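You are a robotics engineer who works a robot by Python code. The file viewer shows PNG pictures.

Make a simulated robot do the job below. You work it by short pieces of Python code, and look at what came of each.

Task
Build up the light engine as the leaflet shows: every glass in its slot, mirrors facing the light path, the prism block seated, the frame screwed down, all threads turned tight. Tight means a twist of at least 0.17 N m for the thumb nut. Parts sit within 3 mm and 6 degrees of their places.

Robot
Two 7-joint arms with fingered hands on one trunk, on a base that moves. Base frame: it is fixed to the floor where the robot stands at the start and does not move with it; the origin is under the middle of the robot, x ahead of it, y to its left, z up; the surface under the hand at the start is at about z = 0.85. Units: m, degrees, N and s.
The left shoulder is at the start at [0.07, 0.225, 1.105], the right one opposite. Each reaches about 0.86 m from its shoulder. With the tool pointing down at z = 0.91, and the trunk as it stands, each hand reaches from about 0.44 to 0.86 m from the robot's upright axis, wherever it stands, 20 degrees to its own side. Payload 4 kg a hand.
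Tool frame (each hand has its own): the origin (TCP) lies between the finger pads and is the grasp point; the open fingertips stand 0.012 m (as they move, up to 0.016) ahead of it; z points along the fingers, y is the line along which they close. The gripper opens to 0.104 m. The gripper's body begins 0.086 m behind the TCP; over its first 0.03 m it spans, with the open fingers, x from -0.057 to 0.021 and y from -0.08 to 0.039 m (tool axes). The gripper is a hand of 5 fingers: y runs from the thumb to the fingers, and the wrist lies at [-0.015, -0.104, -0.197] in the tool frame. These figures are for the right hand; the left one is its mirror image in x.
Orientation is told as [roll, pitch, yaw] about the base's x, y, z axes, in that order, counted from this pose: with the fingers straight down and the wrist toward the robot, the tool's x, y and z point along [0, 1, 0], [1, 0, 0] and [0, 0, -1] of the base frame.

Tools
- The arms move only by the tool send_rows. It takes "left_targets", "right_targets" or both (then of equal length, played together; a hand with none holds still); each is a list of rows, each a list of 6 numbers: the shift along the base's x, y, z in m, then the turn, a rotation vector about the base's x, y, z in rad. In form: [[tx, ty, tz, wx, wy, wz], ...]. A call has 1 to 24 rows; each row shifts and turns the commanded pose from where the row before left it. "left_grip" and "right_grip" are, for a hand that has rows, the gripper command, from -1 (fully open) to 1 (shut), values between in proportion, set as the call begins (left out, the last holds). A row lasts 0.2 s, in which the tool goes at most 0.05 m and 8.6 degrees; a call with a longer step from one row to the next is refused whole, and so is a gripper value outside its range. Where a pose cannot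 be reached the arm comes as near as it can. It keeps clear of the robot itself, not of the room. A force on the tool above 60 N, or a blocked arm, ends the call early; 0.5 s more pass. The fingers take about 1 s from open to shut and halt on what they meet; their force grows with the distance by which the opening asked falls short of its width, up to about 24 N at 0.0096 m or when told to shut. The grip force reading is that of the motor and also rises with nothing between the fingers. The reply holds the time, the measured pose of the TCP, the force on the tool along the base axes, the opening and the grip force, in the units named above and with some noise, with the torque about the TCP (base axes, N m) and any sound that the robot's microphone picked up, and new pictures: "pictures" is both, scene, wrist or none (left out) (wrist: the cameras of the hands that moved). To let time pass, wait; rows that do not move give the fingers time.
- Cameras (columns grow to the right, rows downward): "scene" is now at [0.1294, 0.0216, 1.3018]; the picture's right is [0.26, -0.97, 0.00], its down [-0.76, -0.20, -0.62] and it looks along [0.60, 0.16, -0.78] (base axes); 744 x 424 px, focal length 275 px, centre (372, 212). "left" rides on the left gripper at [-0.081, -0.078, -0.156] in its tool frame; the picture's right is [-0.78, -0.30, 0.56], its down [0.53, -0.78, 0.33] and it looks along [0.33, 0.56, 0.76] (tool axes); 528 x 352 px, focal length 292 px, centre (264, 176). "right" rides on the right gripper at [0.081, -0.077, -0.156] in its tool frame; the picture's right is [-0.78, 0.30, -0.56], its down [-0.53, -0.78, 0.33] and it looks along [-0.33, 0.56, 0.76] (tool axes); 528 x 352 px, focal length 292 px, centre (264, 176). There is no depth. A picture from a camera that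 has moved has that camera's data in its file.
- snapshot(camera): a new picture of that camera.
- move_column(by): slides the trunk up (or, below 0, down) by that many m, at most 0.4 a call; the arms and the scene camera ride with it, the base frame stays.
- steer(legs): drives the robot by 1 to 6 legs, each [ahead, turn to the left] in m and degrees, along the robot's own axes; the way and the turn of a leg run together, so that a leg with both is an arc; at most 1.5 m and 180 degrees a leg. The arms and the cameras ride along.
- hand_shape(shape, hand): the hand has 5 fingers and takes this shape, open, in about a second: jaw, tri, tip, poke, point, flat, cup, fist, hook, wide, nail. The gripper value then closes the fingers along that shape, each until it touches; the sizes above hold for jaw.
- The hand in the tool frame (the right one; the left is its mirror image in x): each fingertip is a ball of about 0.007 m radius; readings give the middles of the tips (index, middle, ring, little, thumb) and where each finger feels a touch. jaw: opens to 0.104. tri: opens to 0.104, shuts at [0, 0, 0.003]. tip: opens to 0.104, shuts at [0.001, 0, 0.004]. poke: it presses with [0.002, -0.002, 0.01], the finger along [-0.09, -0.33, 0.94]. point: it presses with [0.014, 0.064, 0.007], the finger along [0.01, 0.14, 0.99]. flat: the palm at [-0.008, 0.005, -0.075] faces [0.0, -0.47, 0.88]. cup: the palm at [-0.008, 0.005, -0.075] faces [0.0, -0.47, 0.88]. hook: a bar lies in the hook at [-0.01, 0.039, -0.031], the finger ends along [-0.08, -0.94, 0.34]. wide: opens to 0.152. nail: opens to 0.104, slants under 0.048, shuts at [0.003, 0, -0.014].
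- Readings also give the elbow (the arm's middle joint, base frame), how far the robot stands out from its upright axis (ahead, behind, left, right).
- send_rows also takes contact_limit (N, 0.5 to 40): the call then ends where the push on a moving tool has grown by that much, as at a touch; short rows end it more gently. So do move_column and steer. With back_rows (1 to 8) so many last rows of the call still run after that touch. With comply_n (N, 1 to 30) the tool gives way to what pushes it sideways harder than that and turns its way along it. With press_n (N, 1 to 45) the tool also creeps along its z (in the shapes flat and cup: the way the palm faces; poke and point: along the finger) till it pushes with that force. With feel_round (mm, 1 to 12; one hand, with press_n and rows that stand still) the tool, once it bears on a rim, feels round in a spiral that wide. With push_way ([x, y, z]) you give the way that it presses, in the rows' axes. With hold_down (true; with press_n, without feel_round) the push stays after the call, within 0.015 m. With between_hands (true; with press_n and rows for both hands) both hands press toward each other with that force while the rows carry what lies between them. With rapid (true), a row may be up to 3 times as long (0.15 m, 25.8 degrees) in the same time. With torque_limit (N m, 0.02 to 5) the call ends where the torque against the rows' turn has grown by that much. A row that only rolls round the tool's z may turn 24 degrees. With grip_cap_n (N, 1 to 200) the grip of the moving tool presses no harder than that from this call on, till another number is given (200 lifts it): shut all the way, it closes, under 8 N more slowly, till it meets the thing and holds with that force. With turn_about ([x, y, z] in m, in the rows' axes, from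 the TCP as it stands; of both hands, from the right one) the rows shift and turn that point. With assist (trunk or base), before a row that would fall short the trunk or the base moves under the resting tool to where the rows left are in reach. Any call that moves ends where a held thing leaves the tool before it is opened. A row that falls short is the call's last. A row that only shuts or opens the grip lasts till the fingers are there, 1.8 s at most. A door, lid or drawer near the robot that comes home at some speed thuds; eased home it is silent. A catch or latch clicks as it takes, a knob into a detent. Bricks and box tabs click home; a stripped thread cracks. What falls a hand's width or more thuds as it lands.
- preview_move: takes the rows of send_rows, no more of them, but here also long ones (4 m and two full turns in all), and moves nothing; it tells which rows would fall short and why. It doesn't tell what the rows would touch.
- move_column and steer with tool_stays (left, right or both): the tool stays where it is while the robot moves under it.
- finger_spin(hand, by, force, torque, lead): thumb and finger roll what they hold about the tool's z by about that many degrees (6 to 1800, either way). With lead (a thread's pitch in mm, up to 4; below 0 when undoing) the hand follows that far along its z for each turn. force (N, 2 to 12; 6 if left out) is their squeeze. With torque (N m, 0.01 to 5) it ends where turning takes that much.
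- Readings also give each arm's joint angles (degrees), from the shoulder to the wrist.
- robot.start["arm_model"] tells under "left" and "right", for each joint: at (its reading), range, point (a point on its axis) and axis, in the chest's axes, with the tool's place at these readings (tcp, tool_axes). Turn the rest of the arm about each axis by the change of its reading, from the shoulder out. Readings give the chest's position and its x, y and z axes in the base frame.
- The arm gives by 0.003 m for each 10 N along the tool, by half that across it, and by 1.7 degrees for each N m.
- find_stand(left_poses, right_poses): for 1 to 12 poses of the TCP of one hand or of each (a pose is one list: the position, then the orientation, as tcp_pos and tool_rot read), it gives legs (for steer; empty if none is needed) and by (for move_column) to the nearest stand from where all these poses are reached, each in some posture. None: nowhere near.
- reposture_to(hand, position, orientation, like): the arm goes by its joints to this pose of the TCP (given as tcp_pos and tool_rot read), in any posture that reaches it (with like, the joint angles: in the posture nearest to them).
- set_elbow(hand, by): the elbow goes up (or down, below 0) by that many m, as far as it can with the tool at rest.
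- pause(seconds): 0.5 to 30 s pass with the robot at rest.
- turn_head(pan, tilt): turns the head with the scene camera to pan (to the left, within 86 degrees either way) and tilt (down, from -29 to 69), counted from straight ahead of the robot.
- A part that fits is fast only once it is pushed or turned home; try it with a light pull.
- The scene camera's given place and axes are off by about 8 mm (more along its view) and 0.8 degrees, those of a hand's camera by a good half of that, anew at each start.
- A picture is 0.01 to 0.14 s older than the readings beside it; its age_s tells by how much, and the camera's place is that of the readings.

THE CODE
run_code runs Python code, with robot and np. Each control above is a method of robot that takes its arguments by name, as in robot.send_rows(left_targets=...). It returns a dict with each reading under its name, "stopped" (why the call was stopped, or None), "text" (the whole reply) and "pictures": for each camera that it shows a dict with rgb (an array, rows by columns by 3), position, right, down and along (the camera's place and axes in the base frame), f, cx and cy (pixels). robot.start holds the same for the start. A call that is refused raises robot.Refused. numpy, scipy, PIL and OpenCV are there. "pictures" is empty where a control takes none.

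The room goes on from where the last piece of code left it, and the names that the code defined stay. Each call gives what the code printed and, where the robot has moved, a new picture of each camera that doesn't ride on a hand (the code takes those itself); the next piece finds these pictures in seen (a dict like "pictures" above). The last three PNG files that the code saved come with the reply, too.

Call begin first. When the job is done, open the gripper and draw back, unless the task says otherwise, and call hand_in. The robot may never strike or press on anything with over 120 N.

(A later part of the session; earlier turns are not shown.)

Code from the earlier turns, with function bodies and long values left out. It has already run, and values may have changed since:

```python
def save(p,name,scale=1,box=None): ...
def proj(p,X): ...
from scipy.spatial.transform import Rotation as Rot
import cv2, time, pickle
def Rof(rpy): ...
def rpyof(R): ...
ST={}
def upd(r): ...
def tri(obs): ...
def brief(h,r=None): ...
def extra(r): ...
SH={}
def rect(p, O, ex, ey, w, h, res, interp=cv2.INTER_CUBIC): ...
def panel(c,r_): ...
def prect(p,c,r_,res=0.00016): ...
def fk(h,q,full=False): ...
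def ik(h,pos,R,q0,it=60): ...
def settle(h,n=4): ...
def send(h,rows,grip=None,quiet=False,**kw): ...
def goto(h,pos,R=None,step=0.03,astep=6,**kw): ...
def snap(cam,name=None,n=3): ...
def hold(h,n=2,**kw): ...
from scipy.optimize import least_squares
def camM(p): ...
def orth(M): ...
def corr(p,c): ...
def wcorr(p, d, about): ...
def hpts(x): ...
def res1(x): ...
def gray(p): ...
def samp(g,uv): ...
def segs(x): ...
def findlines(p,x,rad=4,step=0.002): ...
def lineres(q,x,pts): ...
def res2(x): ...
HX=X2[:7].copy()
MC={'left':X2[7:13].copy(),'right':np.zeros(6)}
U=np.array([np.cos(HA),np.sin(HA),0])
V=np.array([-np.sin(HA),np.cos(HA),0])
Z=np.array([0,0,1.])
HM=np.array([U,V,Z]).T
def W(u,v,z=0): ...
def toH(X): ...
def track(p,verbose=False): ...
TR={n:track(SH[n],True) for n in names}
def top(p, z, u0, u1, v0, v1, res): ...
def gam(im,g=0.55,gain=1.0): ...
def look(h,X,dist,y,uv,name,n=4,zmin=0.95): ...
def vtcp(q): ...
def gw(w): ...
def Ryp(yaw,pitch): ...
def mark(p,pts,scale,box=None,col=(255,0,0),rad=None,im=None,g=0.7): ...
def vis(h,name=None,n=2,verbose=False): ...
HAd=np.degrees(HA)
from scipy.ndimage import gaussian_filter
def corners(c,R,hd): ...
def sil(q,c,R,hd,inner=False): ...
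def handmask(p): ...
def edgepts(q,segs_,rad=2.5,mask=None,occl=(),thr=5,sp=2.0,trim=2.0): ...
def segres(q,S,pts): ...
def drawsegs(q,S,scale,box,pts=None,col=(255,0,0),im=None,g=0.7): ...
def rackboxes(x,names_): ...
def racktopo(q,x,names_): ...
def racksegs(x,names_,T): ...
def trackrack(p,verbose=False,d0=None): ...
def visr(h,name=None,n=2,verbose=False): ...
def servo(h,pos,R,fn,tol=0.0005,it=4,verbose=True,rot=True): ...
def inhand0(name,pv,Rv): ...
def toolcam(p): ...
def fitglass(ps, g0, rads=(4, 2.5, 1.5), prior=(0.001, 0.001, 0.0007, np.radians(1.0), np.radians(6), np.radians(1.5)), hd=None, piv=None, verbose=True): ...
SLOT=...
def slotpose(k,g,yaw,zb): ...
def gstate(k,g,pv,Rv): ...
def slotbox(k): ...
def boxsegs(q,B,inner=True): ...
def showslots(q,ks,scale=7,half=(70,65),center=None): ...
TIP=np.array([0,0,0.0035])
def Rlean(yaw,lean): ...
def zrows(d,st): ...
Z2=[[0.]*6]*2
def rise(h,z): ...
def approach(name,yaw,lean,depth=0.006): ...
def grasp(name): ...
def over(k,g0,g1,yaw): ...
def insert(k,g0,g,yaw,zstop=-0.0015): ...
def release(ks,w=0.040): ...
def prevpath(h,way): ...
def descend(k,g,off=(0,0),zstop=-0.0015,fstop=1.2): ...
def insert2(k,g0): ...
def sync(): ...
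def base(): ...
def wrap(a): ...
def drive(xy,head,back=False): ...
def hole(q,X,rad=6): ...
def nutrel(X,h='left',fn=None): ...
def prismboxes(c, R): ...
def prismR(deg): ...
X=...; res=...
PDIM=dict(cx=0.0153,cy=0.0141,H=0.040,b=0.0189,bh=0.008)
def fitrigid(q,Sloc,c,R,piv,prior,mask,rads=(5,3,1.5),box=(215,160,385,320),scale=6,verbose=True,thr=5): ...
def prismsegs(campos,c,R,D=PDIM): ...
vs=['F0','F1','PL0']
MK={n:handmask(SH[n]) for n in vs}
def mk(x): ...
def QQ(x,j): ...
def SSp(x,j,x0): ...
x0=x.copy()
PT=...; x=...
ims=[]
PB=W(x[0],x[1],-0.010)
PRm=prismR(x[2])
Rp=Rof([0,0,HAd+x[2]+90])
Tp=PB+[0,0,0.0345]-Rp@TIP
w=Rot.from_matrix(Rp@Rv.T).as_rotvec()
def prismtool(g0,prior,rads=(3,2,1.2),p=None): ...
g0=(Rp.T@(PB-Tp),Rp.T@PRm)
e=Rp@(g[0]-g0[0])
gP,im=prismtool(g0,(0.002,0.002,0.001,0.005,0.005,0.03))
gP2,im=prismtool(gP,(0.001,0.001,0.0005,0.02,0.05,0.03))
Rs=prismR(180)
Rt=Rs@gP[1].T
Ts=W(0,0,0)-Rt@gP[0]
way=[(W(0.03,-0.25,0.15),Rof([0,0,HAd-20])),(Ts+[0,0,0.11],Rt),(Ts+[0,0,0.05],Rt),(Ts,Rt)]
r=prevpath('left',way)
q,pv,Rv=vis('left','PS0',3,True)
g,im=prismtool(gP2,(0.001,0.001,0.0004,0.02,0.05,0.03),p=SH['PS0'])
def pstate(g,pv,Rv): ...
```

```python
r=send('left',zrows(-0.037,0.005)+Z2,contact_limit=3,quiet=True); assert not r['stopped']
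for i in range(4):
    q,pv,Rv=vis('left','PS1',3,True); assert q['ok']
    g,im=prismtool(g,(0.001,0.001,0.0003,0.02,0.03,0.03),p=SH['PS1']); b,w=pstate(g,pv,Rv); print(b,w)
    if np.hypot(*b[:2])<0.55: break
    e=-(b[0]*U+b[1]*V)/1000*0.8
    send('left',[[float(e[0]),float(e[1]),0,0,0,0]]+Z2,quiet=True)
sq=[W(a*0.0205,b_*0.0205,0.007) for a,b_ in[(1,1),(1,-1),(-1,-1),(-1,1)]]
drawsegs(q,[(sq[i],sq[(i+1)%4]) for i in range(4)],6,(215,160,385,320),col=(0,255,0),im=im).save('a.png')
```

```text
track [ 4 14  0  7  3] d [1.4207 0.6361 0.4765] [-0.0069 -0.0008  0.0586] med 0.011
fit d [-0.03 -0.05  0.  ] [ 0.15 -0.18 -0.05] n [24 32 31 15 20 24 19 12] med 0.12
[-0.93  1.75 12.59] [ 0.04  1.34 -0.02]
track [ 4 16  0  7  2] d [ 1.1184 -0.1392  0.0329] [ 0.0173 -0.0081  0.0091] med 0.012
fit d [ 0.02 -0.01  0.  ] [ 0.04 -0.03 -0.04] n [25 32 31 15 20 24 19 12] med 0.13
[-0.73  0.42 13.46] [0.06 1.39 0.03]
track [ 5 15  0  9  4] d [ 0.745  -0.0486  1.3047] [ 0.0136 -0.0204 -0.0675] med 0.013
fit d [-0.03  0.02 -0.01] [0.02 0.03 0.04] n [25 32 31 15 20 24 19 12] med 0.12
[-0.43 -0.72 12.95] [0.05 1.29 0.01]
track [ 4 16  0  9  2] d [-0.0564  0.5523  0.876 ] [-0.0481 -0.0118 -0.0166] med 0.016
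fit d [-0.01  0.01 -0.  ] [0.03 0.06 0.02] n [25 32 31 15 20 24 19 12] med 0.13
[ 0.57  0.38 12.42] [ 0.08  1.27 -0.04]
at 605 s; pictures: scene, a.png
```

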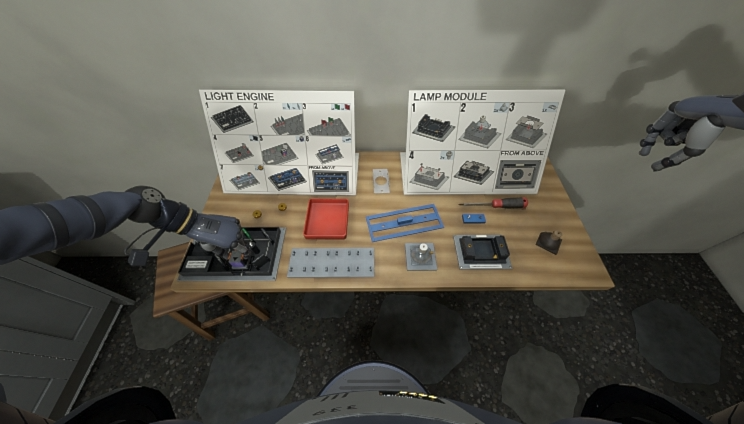

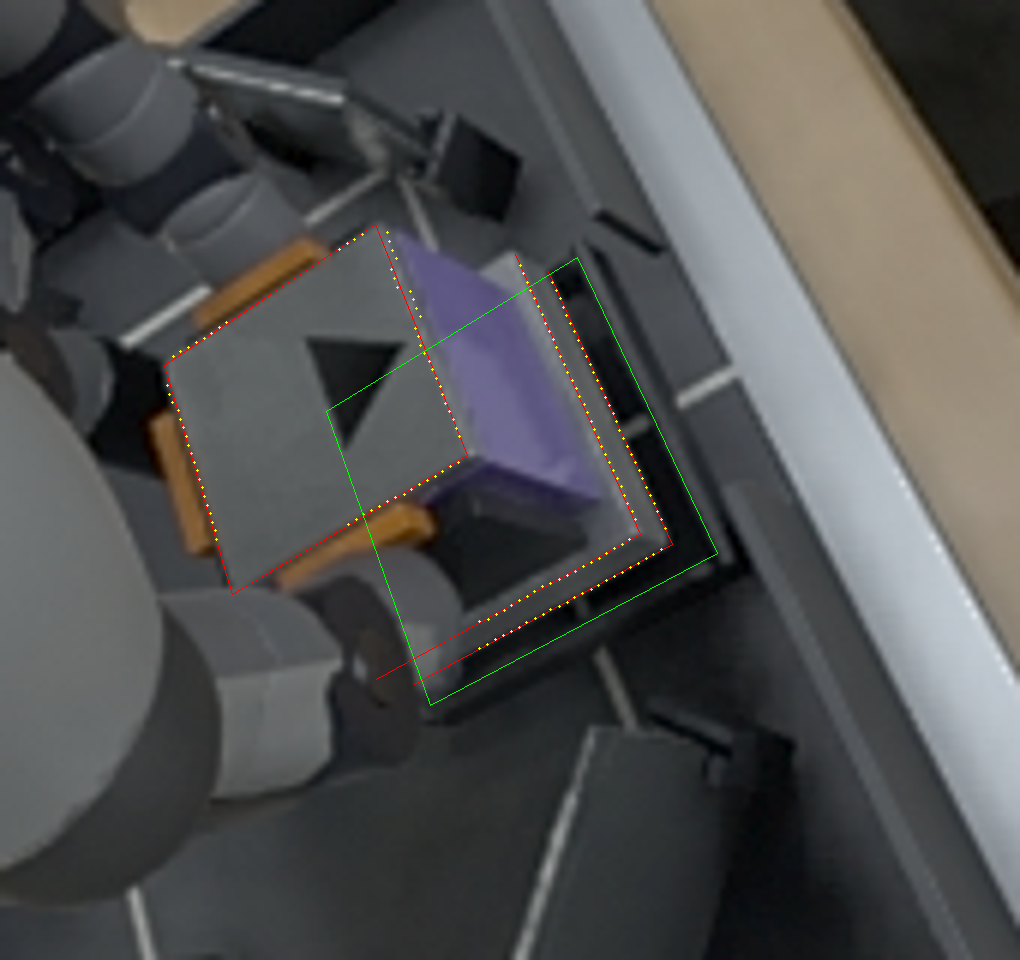

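```python
q,pv,Rv=vis('left',n=2); b,w=pstate(g,pv,Rv); print(b)
for i in range(14):
    d=0.002 if b[2]>1.5 else 0.001
    e=-(b[0]*U+b[1]*V)/1000; lat=0.5*e if (np.linalg.norm(e)>0.0006 and q['ok']) else 0*e
    r=send('left',[[float(lat[0]),float(lat[1]),-d,0,0,0]]+[[0.]*6]*3,contact_limit=4,quiet=True)
    q,pv,Rv=vis('left',n=2); b,w=pstate(g,pv,Rv); F=np.array(ST['left_mean force']); print(b,(F@HM).round(2),q['ok'],ST['left_grip_width'])
    if r['stopped'] or F[2]>1.5 or b[2]<-2: break
extra(r)
im=drawsegs(q,prismsegs(q['position'],W(0,0,0),Rs)@Rs.T+W(0,0,0),6,(215,160,385,320)); im.save('a.png')
```

```text
[ 0.54  0.35 12.45]
[-0.12 -0.52 10.37] [ 0.11 -0.28 -1.12] True 0.0303
[ 0.03 -0.51  8.23] [ 0.03 -0.07 -1.67] True 0.0303
[ 0.25 -0.44  6.02] [-0.19  0.16 -0.92] True 0.0304
   | left_mean force: [-1.14, 2.34, 0.97]
   | left_touch: [[-0.0009, 0.0178, 0.0036], -, -, -, [-0.0005, -0.0177, 0.0034]]
   | right_mean force: [0.41, 0.49, -0.64]
   | left joints allow a turn about the tool's z of: [120.0, -40.0]
   | stopped in row 3 (left hand): the force on the tool changed by as much as was asked; the commanded pose now lies on the row's line, as far along as the tool got
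left t=609.2 p=[0.3603 0.3278 0.9031] rot=[0.0, 0.1, -81.9] F=[0.2, 0.6, 0.4] T=[0.01, -0.04, -0.01] w=0.0305 gf=11.7 STOP:stopped in row 3 (left hand): the force on the tool changed by as much as was asked; the commanded pose now lies on the row's line, as far along as the tool got
[-0.04 -0.59  5.45] [-0.8   2.48  0.97] True 0.0305
   | left_mean force: [-1.14, 2.34, 0.97]
   | left_touch: [[-0.0009, 0.0178, 0.0036], -, -, -, [-0.0005, -0.0177, 0.0034]]
   | right_mean force: [0.41, 0.49, -0.64]
   | left joints allow a turn about the tool's z of: [120.0, -40.0]
   | stopped in row 3 (left hand): the force on the tool changed by as much as was asked; the commanded pose now lies on the row's line, as far along as the tool got
at 609 s; pictures: scene, a.png
```

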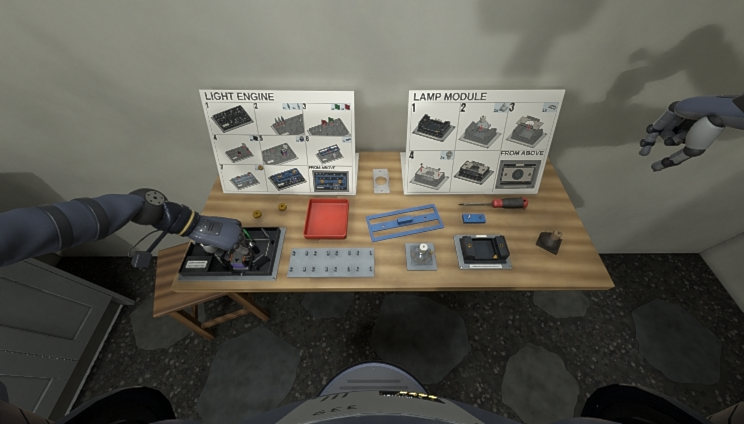

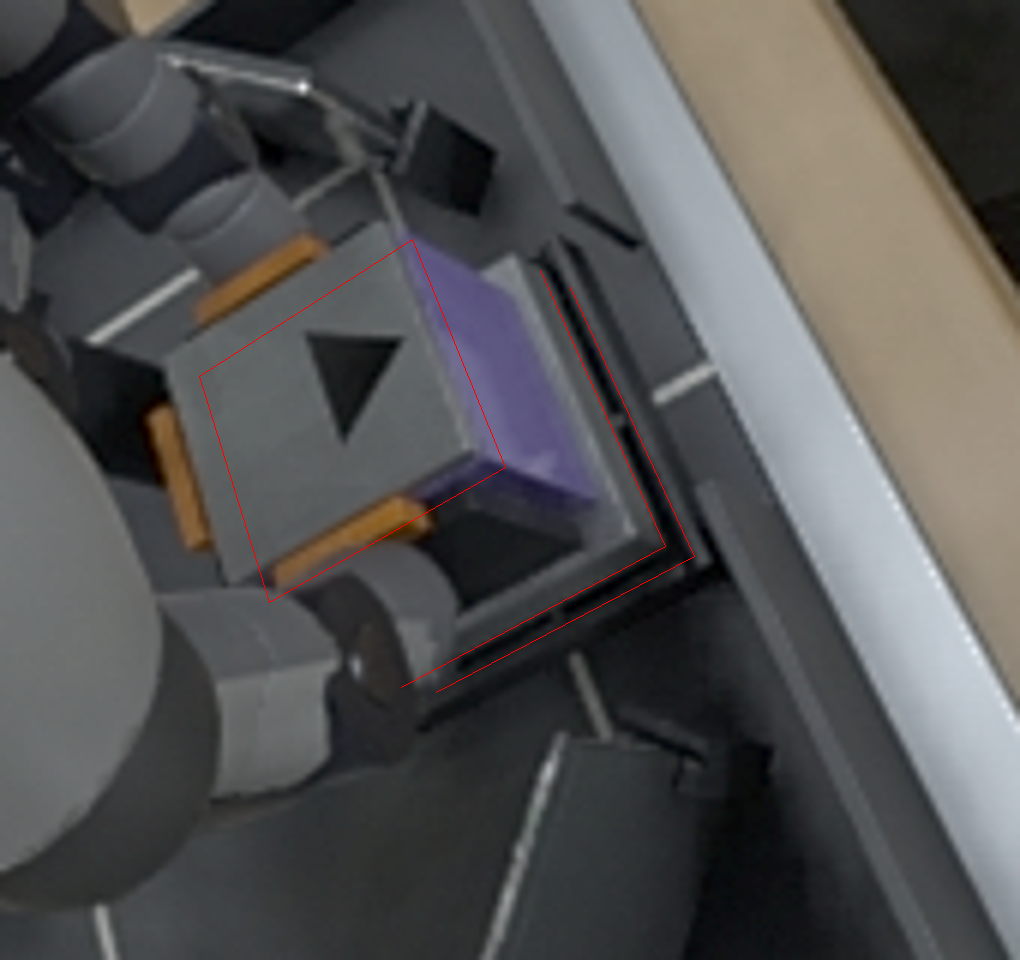

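```python
e=0.001*V-0.0003*U
r=send('left',[[float(e[0]),float(e[1]),0.0003,0,0,0]]+[[0.]*6]*3,quiet=True)
q,pv,Rv=vis('left',n=2); b,w=pstate(g,pv,Rv); F=np.array(ST['left_mean force']); print(b,(F@HM).round(2))
for i in range(14):
    d=0.0012
    lat=0.0003*F[:2] if np.linalg.norm(F[:2])>0.7 else np.zeros(2)
    r=send('left',[[float(lat[0]),float(lat[1]),-d,0,0,0]]+[[0.]*6]*3,quiet=True)
    q,pv,Rv=vis('left',n=2); b,w=pstate(g,pv,Rv); F=np.array(ST['left_mean force']); print(b,(F@HM).round(2),q['ok'],ST['left_grip_width'])
    if r['stopped'] or F[2]>2.0 or b[2]<-2: break
extra(r)
im=drawsegs(q,prismsegs(q['position'],W(0,0,0),Rs)@Rs.T+W(0,0,0),6,(215,160,385,320)); im.save('a.png')
```

```text
[0.18 0.49 5.75] [-0.12  0.24 -1.01]
[0.3  0.46 4.21] [ 0.14 -0.31 -0.96] True 0.0303
[0.4  0.52 3.72] [-0.17  0.03 -0.73] True 0.0303
[0.5  0.42 2.28] [-0.25 -0.39 -1.12] True 0.0303
[-0.28  0.43  0.76] [-0.16  0.15 -0.96] True 0.0303
[-0.15  0.41  0.28] [ 0.33  0.47 -1.22] True 0.0303
[-0.1   0.33 -0.65] [-0.19  0.5   0.7 ] True 0.0303
[ 0.01 -0.08 -1.3 ] [-0.09  1.33  4.4 ] True 0.0303
   | left_mean force: [-0.28, 1.3, 4.4]
   | left_touch: [[-0.0007, 0.017, 0.0035], -, -, -, [-0.0011, -0.0199, 0.0029]]
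   | right_mean force: [-0.37, -0.11, -0.13]
   | left joints allow a turn about the tool's z of: [120.0, -40.0]
at 617 s; pictures: scene, a.png
```

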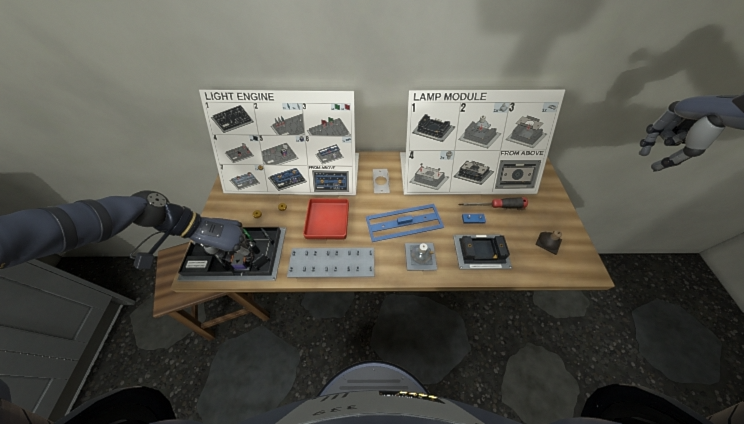

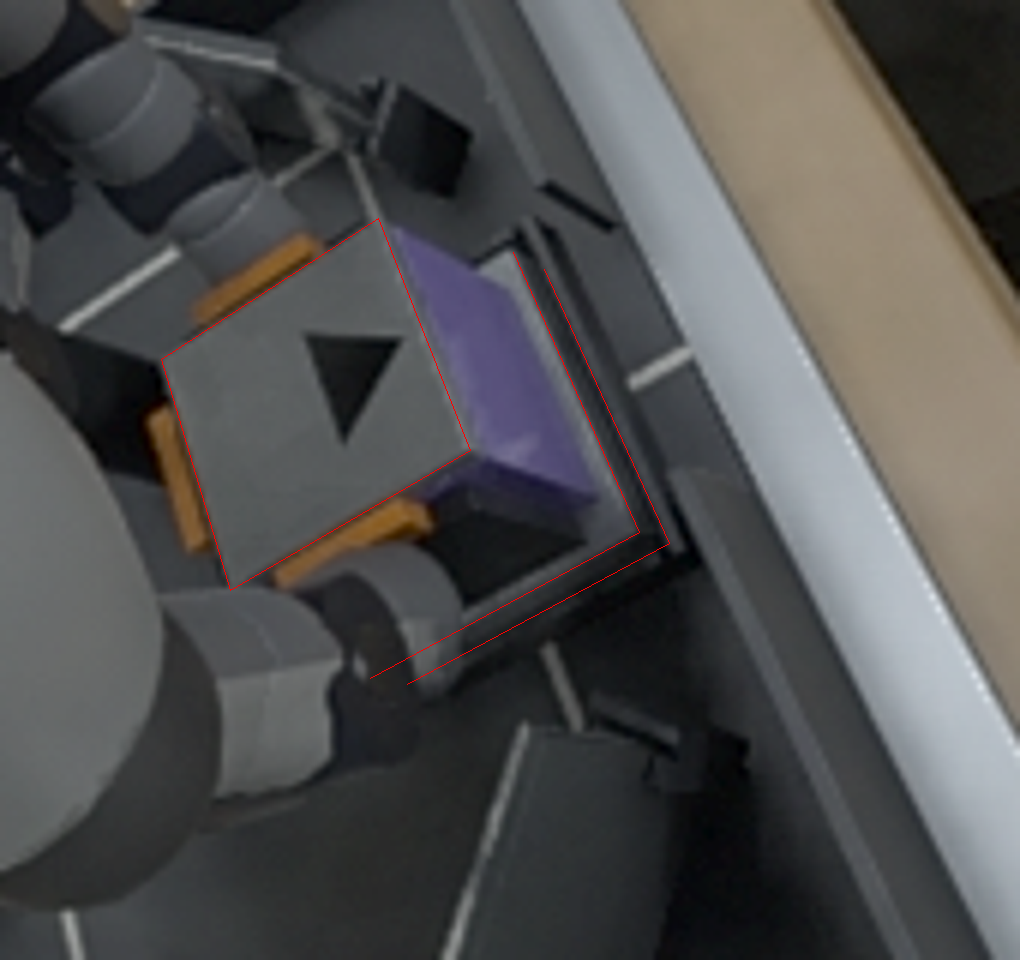

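```python
send('left',[[0,0,0.0007,0,0,0]]+Z2,quiet=True)
r=send('left',[[0.]*6]*4,grip=gw(0.0395),quiet=True); print(ST['left_grip_width'],r.get('left_touch'),ST['left_mean force'])
r=send('left',zrows(0.015,0.004)+zrows(0.07,0.015)+Z2,quiet=True)
p=look('left',W(0.04,0.02,0.02),0.28,-55,(400,190),'O2'); q=track(p,True); TR['O2']=q
(c_,R_),im=fitrigid(q,prismsegs(q['position'],W(0,0,0),Rs)[[0]].repeat(1,0) if False else np.array([s_ for s_ in prismsegs(q['position'],W(0,0,0),Rs) if s_[0][2]>0.03]),W(0,0,0),Rs,W(0,0,0),(0.002,0.002,0.002,1e-4,1e-4,0.05),handmask(p),rads=(3,1.5),box=(270,20,528,352),scale=4)
print(toH(c_)*1000)
drawsegs(q,sum([boxsegs(q,slotbox(k),False) for k in SLOT],[]),4,(270,20,528,352),im=im).save('a.png')
```

```text
0.0401 None [-0.13, -0.08, 0.11]
track [29 25 19 15  4] d [0.3516 0.6203 0.8205] [ 0.0086 -0.0136 -0.0346] med 0.02
fit d [ 0.26 -0.06 -0.3 ] [0.   0.   0.21] n [21 31 19 29] med 0.14
[ 0.2481 -0.0934 -0.3012]
at 625 s; pictures: scene, a.png
```

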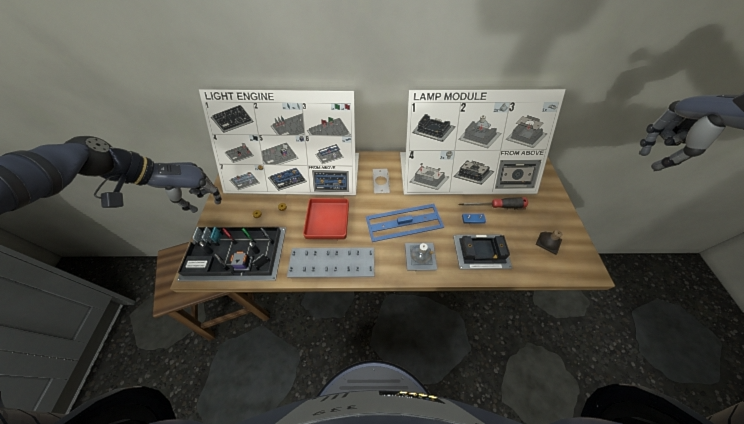

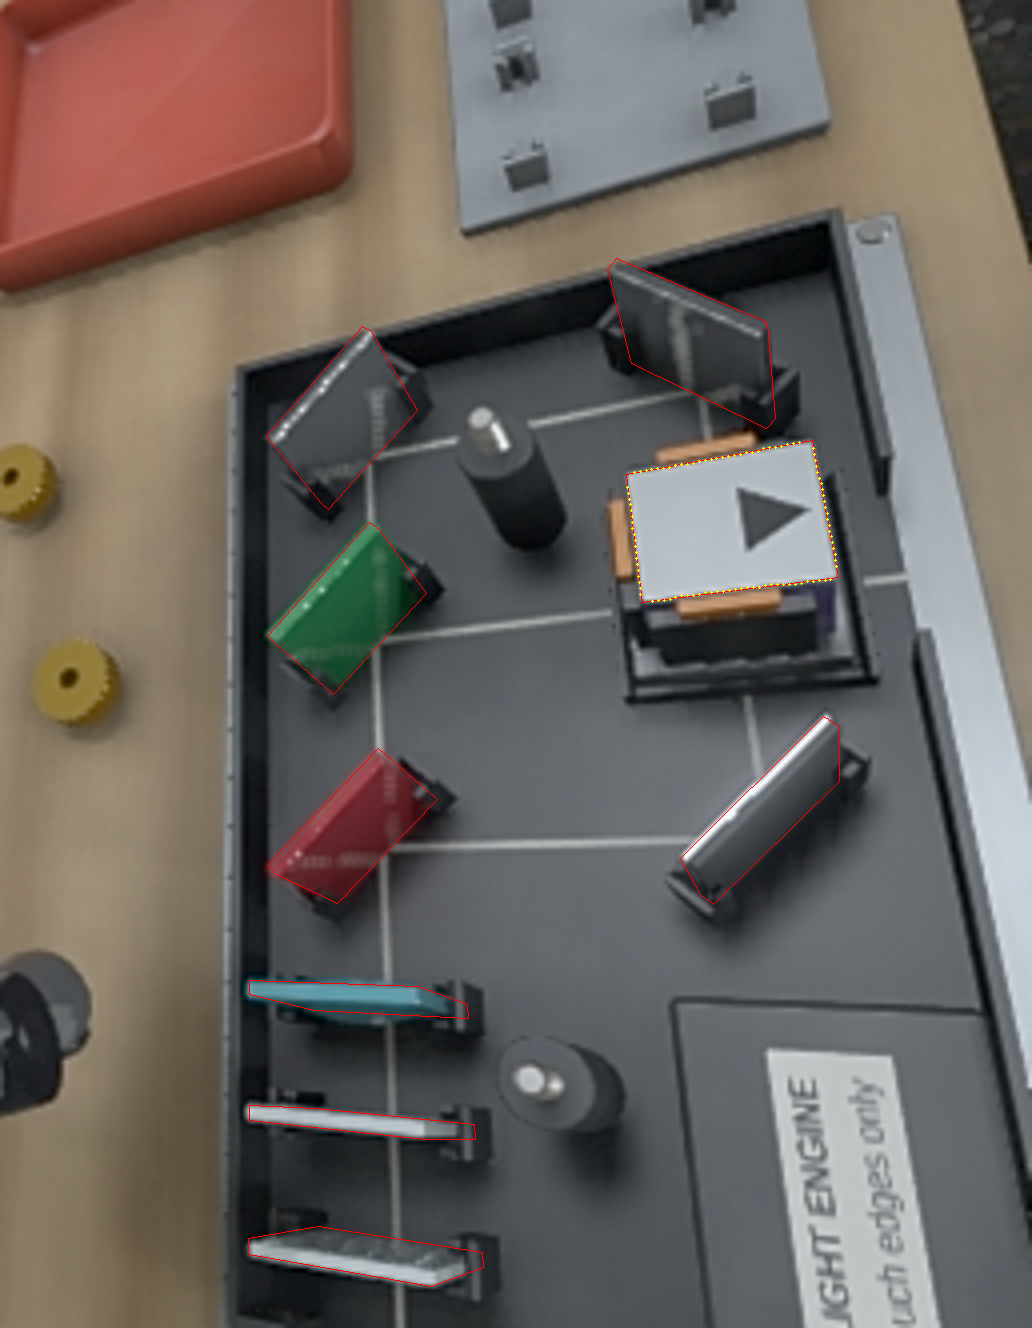

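```python
TR['O1']=track(SH['O1'])
vsH=['H9','H-36','H-81','H-126','H-171','h1','C1','C2','C3','R3','O1','O2']
tiles=[]
for (u,v) in[(0.038,-0.0255),(0.038,0.1017)]:
    row=[]
    for z in(0.040,0.052,0.053,0.054):
        ims=[]
        for n in vsH:
            uv=proj(TR[n],W(u,v,z))
            if 20<uv[0]<510 and 20<uv[1]<335 and not handmask(SH[n])[int(uv[1]),int(uv[0])] if 'tips' in SH[n] else 300<uv[0]<510 and 20<uv[1]<335:
                ims.append(top(TR[n],z,u-0.011,u+0.011,v-0.011,v+0.011,0.00008)[:274,:274].astype(float))
        t=gam(np.mean(ims,0),0.7,1.4).copy()
        cv2.circle(t,(137,137),int((0.0075 if z<0.05 else 0.0025)/0.00008),(255,0,0),1); row.append(t)
    tiles.append(np.hstack(row))
save(np.vstack(tiles),'a.png')
FC=W(0.1336,-0.4346,-0.0075); a=np.radians(12.0); fx=np.cos(a)*U+np.sin(a)*V; fy=np.cross(Z,fx)
ims=[rect(TR[n],FC+0.055*fx+0.115*fy,-fy,-fx,0.23,0.11,0.0002) for n in('F0','F1')]
save(gam(np.vstack(ims),0.7),'b.png')
```

```text
at 625 s; pictures: a.png, b.png
```

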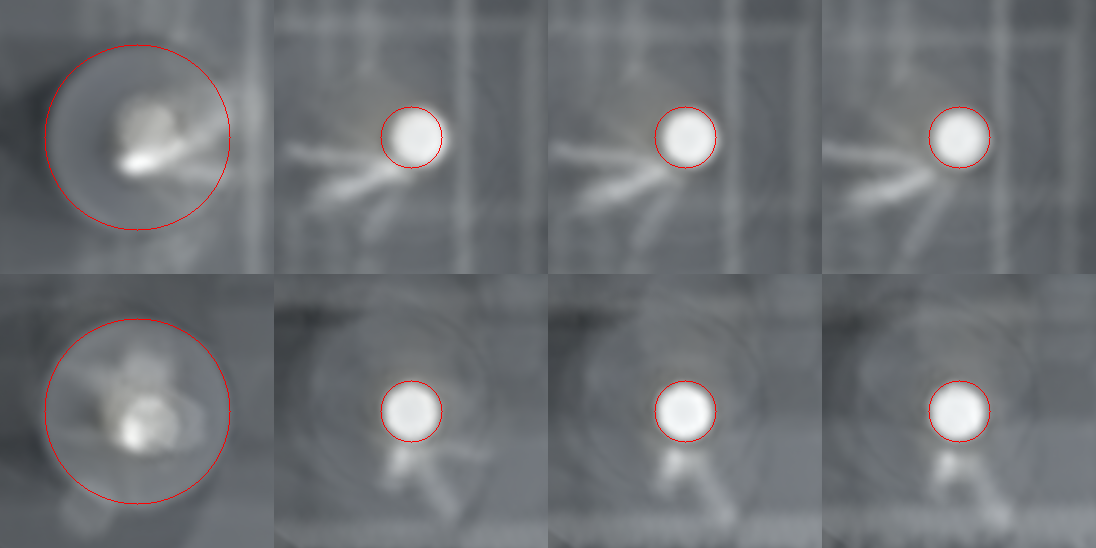

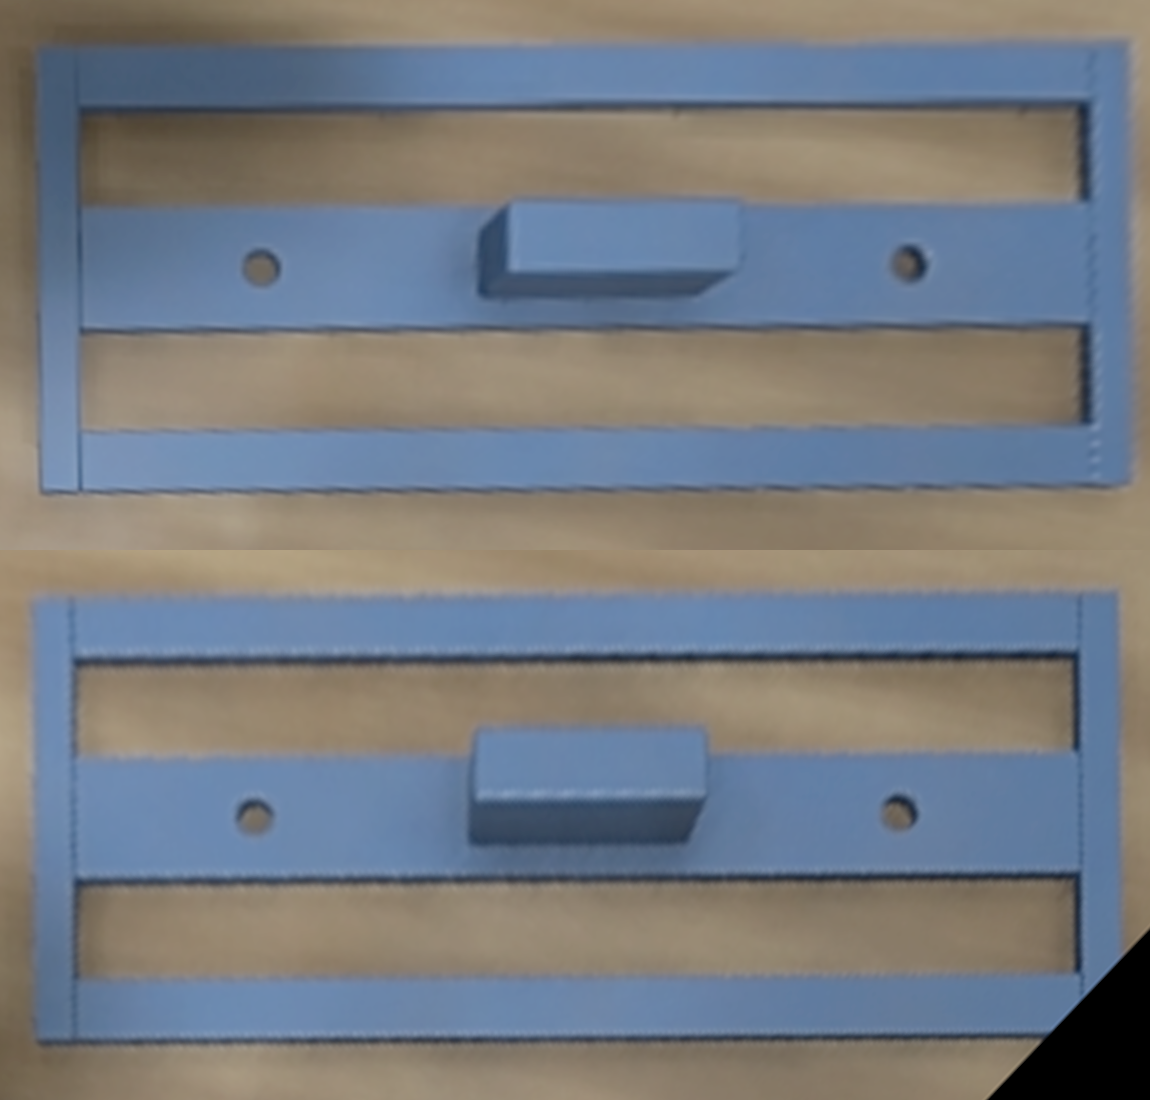

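```python
STUD={'R':W(0.038,-0.0255,0.054),'L':W(0.038,0.1017,0.054)}
rise('left',0.16)
r=upd(robot.hand_shape(shape='tri',hand='left')); print(ST['left_fingertips'])
Rf=Rof([0,0,HAd+12]); FT=W(0.1336,-0.4346,0.013)
way=[(W(0.08,-0.3,0.16),Rof([0,0,HAd])),(FT+[0,0,0.09],Rf),(FT+[0,0,0.03],Rf),(FT-[0,0,0.005],Rf)]
r=prevpath('left',way); assert 'every row' in r['text']
goto('left',*way[0],grip=gw(0.028),quiet=True); goto('left',*way[1],quiet=True); hold('left'); p=snap('left','F2',3)
goto('left',*way[2],step=0.012,quiet=True); hold('left'); p=snap('left','F3',3); print(p['tips'],ST['left_grip_width'])
save(gam(p['rgb'],0.7),'a.png',2.5)
```

```text
[[-0.0082, 0.0565, 0.0039], [0.0086, 0.0546, 0.0043], [0.0249, -0.007, -0.0548], [0.0362, -0.0079, -0.0621], [-0.0008, -0.0584, 0.0018]]
8 every row is in reach
left fingertips at the last pose, as now bent (base frame): [[0.608, -0.07, 0.864], [0.603, -0.053, 0.864], [0.537, -0.06, 0.923], [0.532, -0.05, 0.93], [0.497, -0.101, 0.866]]
[[-0.0071  0.0215  0.0044]
 [ 0.0083  0.0218  0.0042]
 [ 0.0249 -0.007  -0.0548]
 [ 0.0362 -0.0079 -0.0621]
 [ 0.0008 -0.022   0.0035]] 0.0285
at 634 s; pictures: scene, a.png
```

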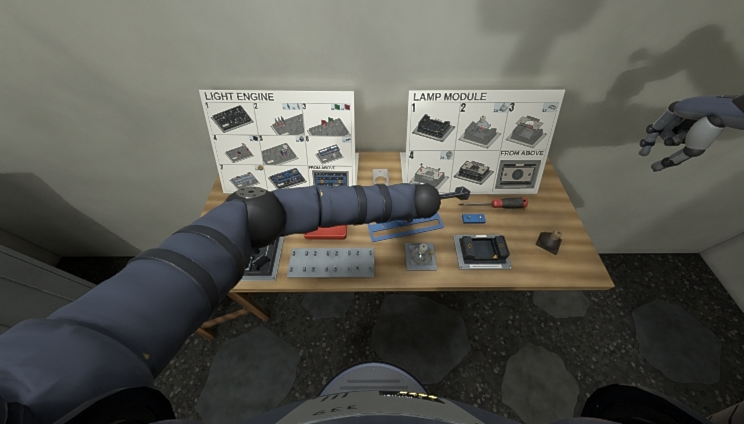

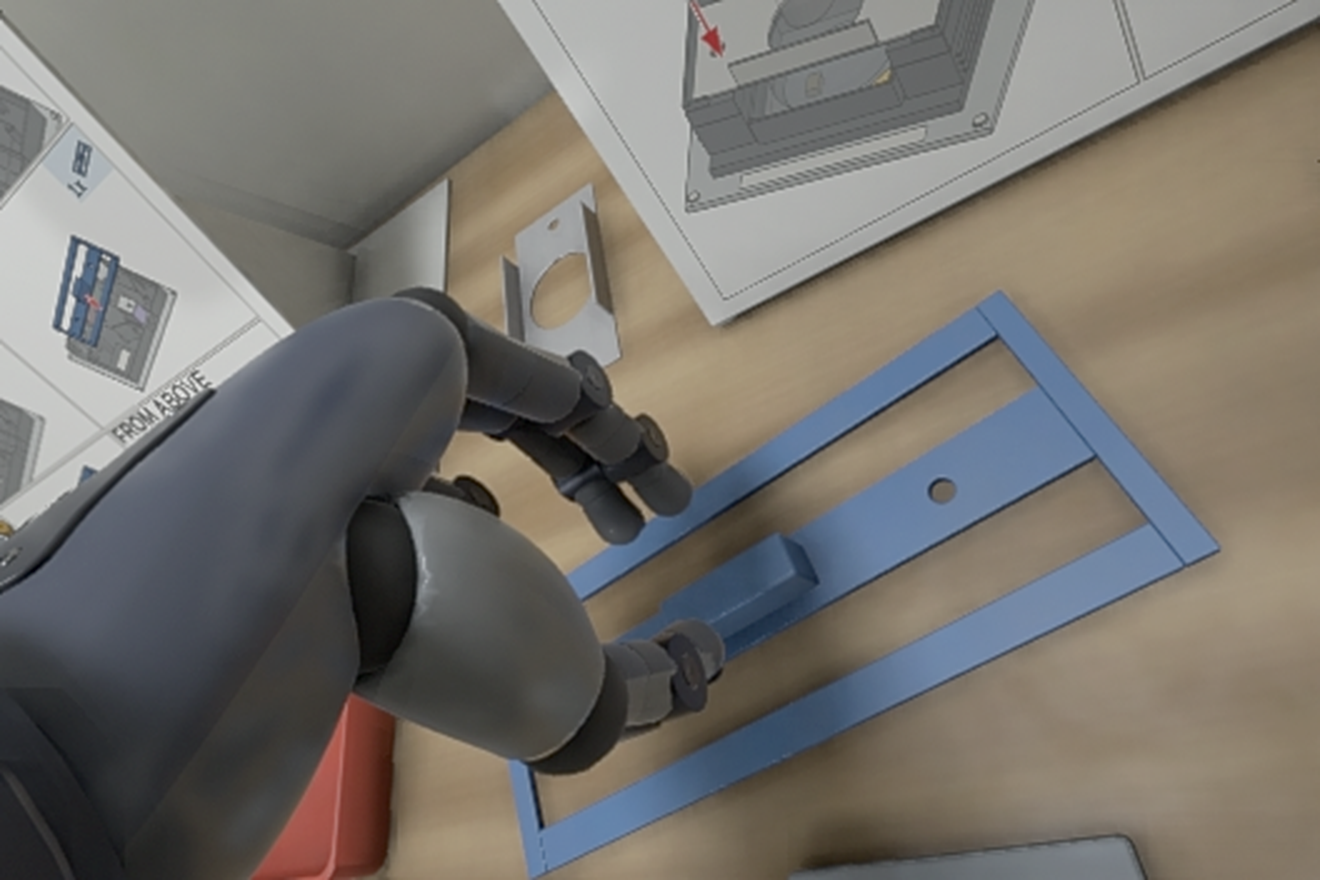

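```python
def framesegs(cam_loc,D):
    # frame axes: x across, y along, origin in the middle of the top face
    L,Wd,bi,ch,ei,hr=D; S=[]
    def add(a,b,n):
        a=np.r_[a,0.];b=np.r_[b,0.]
        if (cam_loc-a)[:2]@np.array(n)<-0.004: S.append((a,b))
    for s in(1,-1):
        add((s*Wd,-L),(s*Wd,L),(s,0)); add((s*bi,-ei),(s*bi,ei),(-s,0))
        add((s*ch,-ei),(s*ch,-0.035),(s,0)); add((s*ch,0.035),(s*ch,ei),(s,0))
        add((-Wd,s*L),(Wd,s*L),(0,s)); add((ch,s*ei),(bi,s*ei),(0,-s)); add((-ch,s*ei),(-bi,s*ei),(0,-s))
    return np.array(S)
def holefit(q,c,R,r0=0.0036):
    # centre of a hole in the plane through c, from its rim
    for it in range(3):
        ang=np.linspace(0,2*np.pi,32,endpoint=False); rr=np.arange(r0-0.0015,r0+0.0016,0.0001)
        X=c+rr[None,:,None]*(np.cos(ang)[:,None,None]*R[:,0]+np.sin(ang)[:,None,None]*R[:,1])
        uv=proj(q,X); pr=np.stack([samp(q['rgb'][...,k].astype(float),uv) for k in range(3)],-1)
        ref=np.median(pr[:,-3:].reshape(-1,3),0); dist=np.linalg.norm(pr-ref,axis=2); pts=[]
        for a,dd in zip(ang,dist):
            th=0.5*dd[:20].max()
            if th<8: continue
            j=len(dd)-1
            while j>0 and dd[j]<th: j-=1
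            if j>=len(dd)-1: continue
            r_=rr[j]+0.0001*(dd[j]-th)/(dd[j]-dd[j+1]); pts.append((r_*np.cos(a),r_*np.sin(a)))
        pts=np.array(pts); s=least_squares(lambda x:(np.hypot(*(pts-x[:2]).T)-x[2])/0.0002,[0,0,r0],x_scale=0.001,loss='soft_l1')
        c=c+s.x[0]*R[:,0]+s.x[1]*R[:,1]
    return c,s.x[2]
for n in('F2','F3'): TR[n]=corr(SH[n],MC['left'])
vs=['F0','F1','F2','F3']; MK={n:cv2.dilate(handmask(SH[n]),np.ones((9,9),np.uint8)) for n in vs}
x=np.r_[0.1331,-0.4336,-0.003,12.2,0.107,0.044,0.032,0.012,0.099,np.zeros(12)]; x0=x.copy()
def QQ(x,j): return wcorr(TR[vs[j]],np.r_[x[9+3*j:12+3*j],0,0,0],np.zeros(3))
def SSf(x,j):
    R=prismR(x[3]); cl=prismR(x0[3]).T@(TR[vs[j]]['position']-W(*x0[:3])); return framesegs(cl,np.r_[x[4:9],0])@R.T+W(*x[:3])
HP=[[] for n in vs]
for rad in(5,3,1.5,1.5):
    PT=[edgepts(QQ(x,j),SSf(x,j),rad,MK[n],sp=2.5) for j,n in enumerate(vs)]
    if rad<3:
        for j,n in enumerate(vs):
            HP[j]=[]
            for s_ in(1,-1):
                R=prismR(x[3]); c=W(*x[:3])+s_*0.0636*R[:,1]; uv=proj(QQ(x,j),c)
                if uv[1]<345 and not MK[n][int(uv[1]),int(uv[0])]:
                    c2,r_=holefit(QQ(x,j),c,R); HP[j].append((s_,proj(QQ(x,j),c2))); print(n,s_,round(r_*2000,2),((c2-c)@R*1000).round(2),end='; ')
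        print()
    def f(x):
        out=[segres(QQ(x,j),SSf(x,j),PT[j])/0.4 for j in range(4)]+[x[9:]/0.0008]
        for j in range(4):
            for s_,uv in HP[j]: out.append((proj(QQ(x,j),W(*x[:3])+s_*0.0636*prismR(x[3])[:,1])-uv)/0.15)
        return np.concatenate(out)
    s=least_squares(f,x,x_scale=np.r_[.001,.001,.001,1,[.001]*17],loss='soft_l1'); x=s.x; print(np.median(np.abs(s.fun)).round(2),x[3].round(2),(np.delete(x,3)*1000).round(2))
XF=x.copy(); FD=np.r_[x[4:9],0]; QF=QQ(x,3)
drawsegs(QF,SSf(x,3),4,(200,100,500,352),PT[3]).save('a.png')
X,res=tri([(QQ(x,0),865/2.5,366/2.5),(QQ(x,1),1032/2.5,288/2.5),(QF,799/2.5,574/2.5)]); print('handle corner',(X-W(*x[:3]))@prismR(x[3])*1000,res)
```

```text
Traceback (most recent call last):
  File "code90", line 52, in <module>
    s=least_squares(f,x,x_scale=np.r_[.001,.001,.001,1,[.001]*17],loss='soft_l1'); x=s.x; print(np.median(np.abs(s.fun)).round(2),x[3].round(2),(np.delete(x,3)*1000).round(2))
  File "code90", line 48, in f
    out=[segres(QQ(x,j),SSf(x,j),PT[j])/0.4 for j in range(4)]+[x[9:]/0.0008]
         ~~~~~~^^^^^^^^^^^^^^^^^^^^^^^^
  File "code28", line 52, in segres
    return (rays*nn[pts[:,0].astype(int)]).sum(1)*q['f']
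                 ~~^^^^^^^^^^^^^^^^^^^^^^
IndexError: index 2 is out of bounds for axis 0 with size 2
at 634 s; pictures: none, as the robot has not moved
```

```python
FD0=np.array([0.107,0.044,0.032,0.012,0.099,0])
def frameall(D):
    L,Wd,bi,ch,ei,hr=D; S=[];N=[]
    def add(a,b,n): S.append((np.r_[a,0.],np.r_[b,0.])); N.append(n)
    for s in(1,-1):
        add((s*Wd,-L),(s*Wd,L),(s,0)); add((s*bi,-ei),(s*bi,ei),(-s,0))
        add((s*ch,-ei),(s*ch,-0.035),(s,0)); add((s*ch,0.035),(s*ch,ei),(s,0))
        add((-Wd,s*L),(Wd,s*L),(0,s)); add((ch,s*ei),(bi,s*ei),(0,-s)); add((-ch,s*ei),(-bi,s*ei),(0,-s))
    return np.array(S),np.array(N)
def framesegs(cam_loc,D):
    S0,N=frameall(FD0); ok=((cam_loc-S0[:,0])[:,:2]*N).sum(1)<-0.004
    return frameall(D)[0][ok]
x=x0.copy(); HP=[[] for n in vs]
for rad in(5,3,1.5,1.5):
    PT=[edgepts(QQ(x,j),SSf(x,j),rad,MK[n],sp=2.5) for j,n in enumerate(vs)]
    if rad<3:
        for j,n in enumerate(vs):
            HP[j]=[]
            for s_ in(1,-1):
                R=prismR(x[3]); c=W(*x[:3])+s_*0.0636*R[:,1]; uv=proj(QQ(x,j),c)
                if uv[1]<345 and not MK[n][int(uv[1]),int(uv[0])]:
                    c2,r_=holefit(QQ(x,j),c,R); HP[j].append((s_,proj(QQ(x,j),c2))); print(n,s_,round(r_*2000,2),((c2-c)@R*1000).round(2),end='; ')
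        print()
    def f(d):
        x=x0+d*SC
        out=[segres(QQ(x,j),SSf(x,j),PT[j])/0.4 for j in range(4)]+[x[9:]/0.0008,d[:9]/3]
        for j in range(4):
            for s_,uv in HP[j]: out.append((proj(QQ(x,j),W(*x[:3])+s_*0.0636*prismR(x[3])[:,1])-uv)/0.15)
        return np.concatenate(out)
    SC=np.r_[.001,.001,.001,1,[.001]*17]
    s=least_squares(f,(x-x0)/SC,loss='soft_l1'); x=x0+s.x*SC; print(np.median(np.abs(s.fun)).round(2),x[3].round(2),(np.delete(x,3)*1000).round(2))
XF=x.copy(); FD=np.r_[x[4:9],0]; QF=QQ(x,3)
drawsegs(QF,SSf(x,3),4,(200,100,500,352),PT[3]).save('a.png')
X,res=tri([(QQ(x,0),865/2.5,366/2.5),(QQ(x,1),1032/2.5,288/2.5),(QF,799/2.5,574/2.5)]); print('handle corner',(X-W(*x[:3]))@prismR(x[3])*1000,res)
```

```text
0.31 12.27 [ 133.96 -435.06   -4.92  107.78   44.15   31.97   12.35  100.15   -0.09   -0.32   -0.49   -0.2    -0.51    0.43   -0.11    0.39    0.89    0.36    0.56
   -0.53]
0.37 12.27 [ 133.77 -435.4    -4.2   107.44   43.97   31.91   12.25  100.76   -0.35   -0.09   -0.33    0.09   -0.86    0.31   -0.14    0.35    0.73    0.33    0.57
   -0.53]
F0 1 7.56 [0.21 0.72 0.  ]; F0 -1 7.23 [0.28 0.07 0.  ]; F1 1 7.32 [-0.    0.16  0.  ]; F1 -1 7.26 [ 0.18 -0.17  0.  ]; F2 -1 7.65 [ 0.34 -0.29  0.  ]; F3 -1 7.52 [ 0.27 -0.24  0.  ]; 
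0.39 12.27 [ 133.62 -435.25   -3.24  107.06   43.55   32.02   11.96  100.02   -0.04   -0.67   -0.74    0.22   -0.77    0.33   -0.36    0.76    0.73    0.11    0.96
   -0.3 ]
F0 1 7.52 [-0.03  0.17  0.  ]; F0 -1 7.2 [0.05 0.15 0.  ]; F1 1 7.3 [-0.25 -0.05  0.  ]; F1 -1 7.24 [-0.07  0.06  0.  ]; F2 -1 7.63 [ 0.1  -0.06  0.  ]; F3 -1 7.49 [ 0.03 -0.03  0.  ]; 
0.37 12.27 [ 133.63 -435.26   -3.27  107.07   43.56   32.05   11.98  100.06   -0.05   -0.65   -0.72    0.23   -0.77    0.33   -0.36    0.73    0.74    0.11    0.96
   -0.32]
handle corner [ -5.782  -21.432   16.4412] [array([0.3, 0.1]), array([0.7, 0.3]), array([-1. , -1.1])]
at 634 s; pictures: a.png
```

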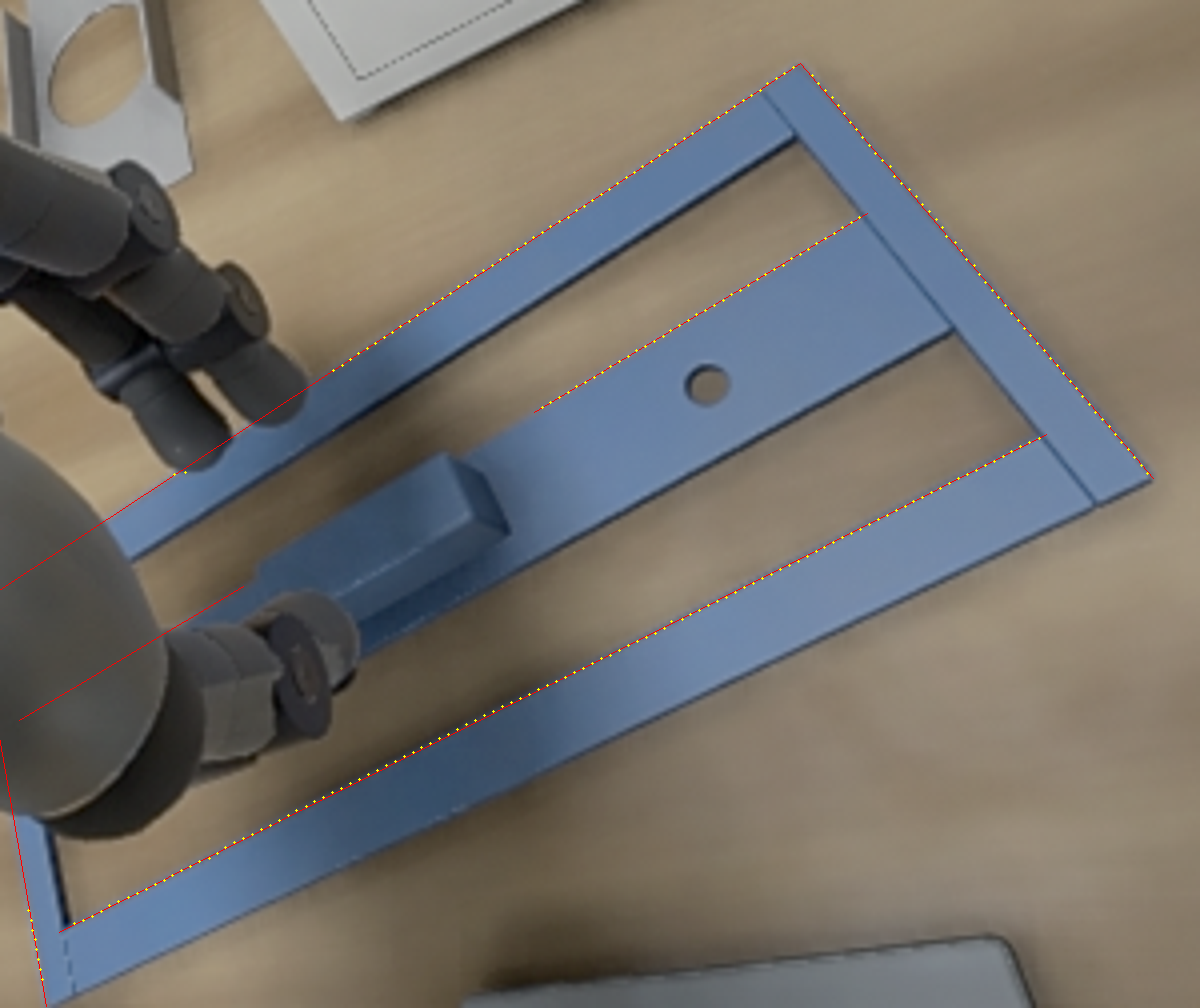

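```python
HB0=np.array([-0.042,0.1176,-0.0891,0.166,-0.006,-0.010,-0.029,0.1047,-0.0768,0.153,0.0196])
def housall(x):
    u0,u1,v0,v1,zt,zb,a0,a1,b0,b1,zw=x; S=[];N=[];K=[]
    def add(a,b,n,k): S.append((W(*a),W(*b))); N.append(n[0]*U+n[1]*V); K.append(k)
    for z,k in((zt,'far'),(zb,'near')):
        add((u0,v0,z),(u0,v1,z),(-1,0),k); add((u1,v0,z),(u1,v1,z),(1,0),k); add((u0,v0,z),(u1,v0,z),(0,-1),k); add((u0,v1,z),(u1,v1,z),(0,1),k)
    add((a1,b0,zw),(a1,b1,zw),(1,0),'far'); add((a0,b0,zw),(a1,b0,zw),(0,-1),'far'); add((a0,b0,zw),(a0,-0.022,zw),(-1,0),'far'); add((a0,0.022,zw),(a0,b1,zw),(-1,0),'far')
    return np.array(S),np.array(N),np.array(K)
def housok(pos):
    S,N,K=housall(HB0); s=((pos-S[:,0])*N).sum(1); h=pos[2]-S[:,0,2]
    ok=np.where(K=='far',s<0,s>0)
    ok[:4]&=(-s[:4]/h[:4]<0.36)   # far plate edges hide behind the wall at a slant
    return ok
vsH=['H9','H-36','H-81','H-126','H-171','h1','C1','C2','C3','R3','O1','O2']
for n in vsH:
    TR[n].setdefault('tips',np.array([[0,0.02,0.004]]*4+[[0,-0.02,0.003]])); TR[n]['mk']=cv2.dilate(handmask(TR[n]),np.ones((9,9),np.uint8))
x=HB0.copy()
for rad in(4,2,1.2):
    OK={n:housok(TR[n]['position']) for n in vsH}; S=housall(x)[0]
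    PT={n:edgepts(TR[n],S[OK[n]],rad,TR[n]['mk'],sp=3,thr=7) for n in vsH}
    def f(d):
        S=housall(HB0+d*0.001)[0]; return np.concatenate([segres(TR[n],S[OK[n]],PT[n])/0.3 for n in vsH]+[d/2])
    s=least_squares(f,(x-HB0)*1000,loss='cauchy'); x=HB0+s.x*0.001; print(np.median(np.abs(s.fun)).round(2),(x*1000).round(2))
HB=x.copy(); HS=housall(HB)[0]
def track2(p,verbose=False,mask=None):
    q0=corr(p,MC[p['cam']]); about=p['tcp']; d=np.zeros(6); q=q0
    q0['sm']=gaussian_filter(gam(q0['rgb'],0.7).astype(float),(0.5,0.5,0))
    im=p['rgb'].astype(int); blue=((im[...,2]-im[...,0])>0.28*im[...,2])&(im[...,2]>45)&(im[...,2]-im[...,1]>0.1*im[...,2])
    mk=cv2.dilate((handmask(p)|blue).astype(np.uint8),np.ones((7,7),np.uint8))
    S=HS[housok(q0['position'])]
    for it,rad in enumerate((4,2.5,1.3)):
        q=wcorr(q0,d,about); lp=findlines(q,HX,max(2,int(rad)))
        if len(lp): lp=lp[mk[lp[:,2].astype(int),lp[:,1].astype(int)]==0]
        ep=edgepts(q,S,rad,mk,sp=3,thr=7)
        def f(d):
            qq=wcorr(q0,d*1e-3,about); r_=np.r_[lineres(qq,HX,lp)/0.15 if len(lp) else [],segres(qq,S,ep)/0.4]
            return np.r_[np.sign(r_)*np.sqrt(np.log1p(r_**2)),d[:3]/0.6,d[3:]/0.7]
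        d=least_squares(f,d*1e3).x*1e-3
    q=wcorr(q0,d,about); r_=segres(q,S,ep); q['d']=d; q['S']=S; q['pts']=ep; q['med']=np.median(np.abs(r_)); q['ok']=len(ep)+len(lp)>60 and q['med']<0.45
    if verbose or not q['ok']: print('track2 lines',len(lp),'edges',np.bincount(ep[:,0].astype(int)),'d',(d[:3]*1000).round(2),np.degrees(d[3:]).round(2),'med',round(q['med'],2))
    return q
for n in['C2','O1','O2','P1','PS0']:
    a=track(SH[n]); b=track2(SH[n],True); print(n,((vtcp(b)[0]-vtcp(a)[0])@HM*1000).round(2))
```

```text
0.56 [-41.27 117.07 -89.11 164.96  -4.64  -4.99 -29.98 105.83 -75.82 153.    18.63]
0.31 [-41.27 117.06 -89.08 164.96  -4.61  -5.   -29.91 105.75 -75.36 153.    19.31]
0.3 [-41.27 117.06 -89.08 164.96  -4.6   -4.97 -29.91 105.74 -75.34 153.    19.35]
track2 lines 224 edges [79  0 82 51 18  5] d [-0.01  0.89  0.21] [0.01 0.04 0.03] med 0.07
C2 [-0.06  0.04  0.  ]
track2 lines 129 edges [48 16 72 50 18 57] d [-0.33  0.04 -0.24] [ 0.02  0.02 -0.04] med 0.11
O1 [ 0.15  0.1  -0.09]
track2 lines 92 edges [42  0 74 51 18 29] d [0.35 0.64 1.  ] [ 0.03  0.01 -0.03] med 0.07
O2 [-0.    0.02  0.18]
track2 lines 131 edges [ 0 95] d [-0.31 -1.22  0.22] [-0.01 -0.   -0.01] med 0.1
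P1 [ 0.03 -0.01 -0.13]
track2 lines 43 edges [75  8 15] d [-0.38  0.94  0.45] [ 0.01  0.01 -0.06] med 0.12
PS0 [0.16 0.   0.01]
at 634 s; pictures: none, as the robot has not moved
```

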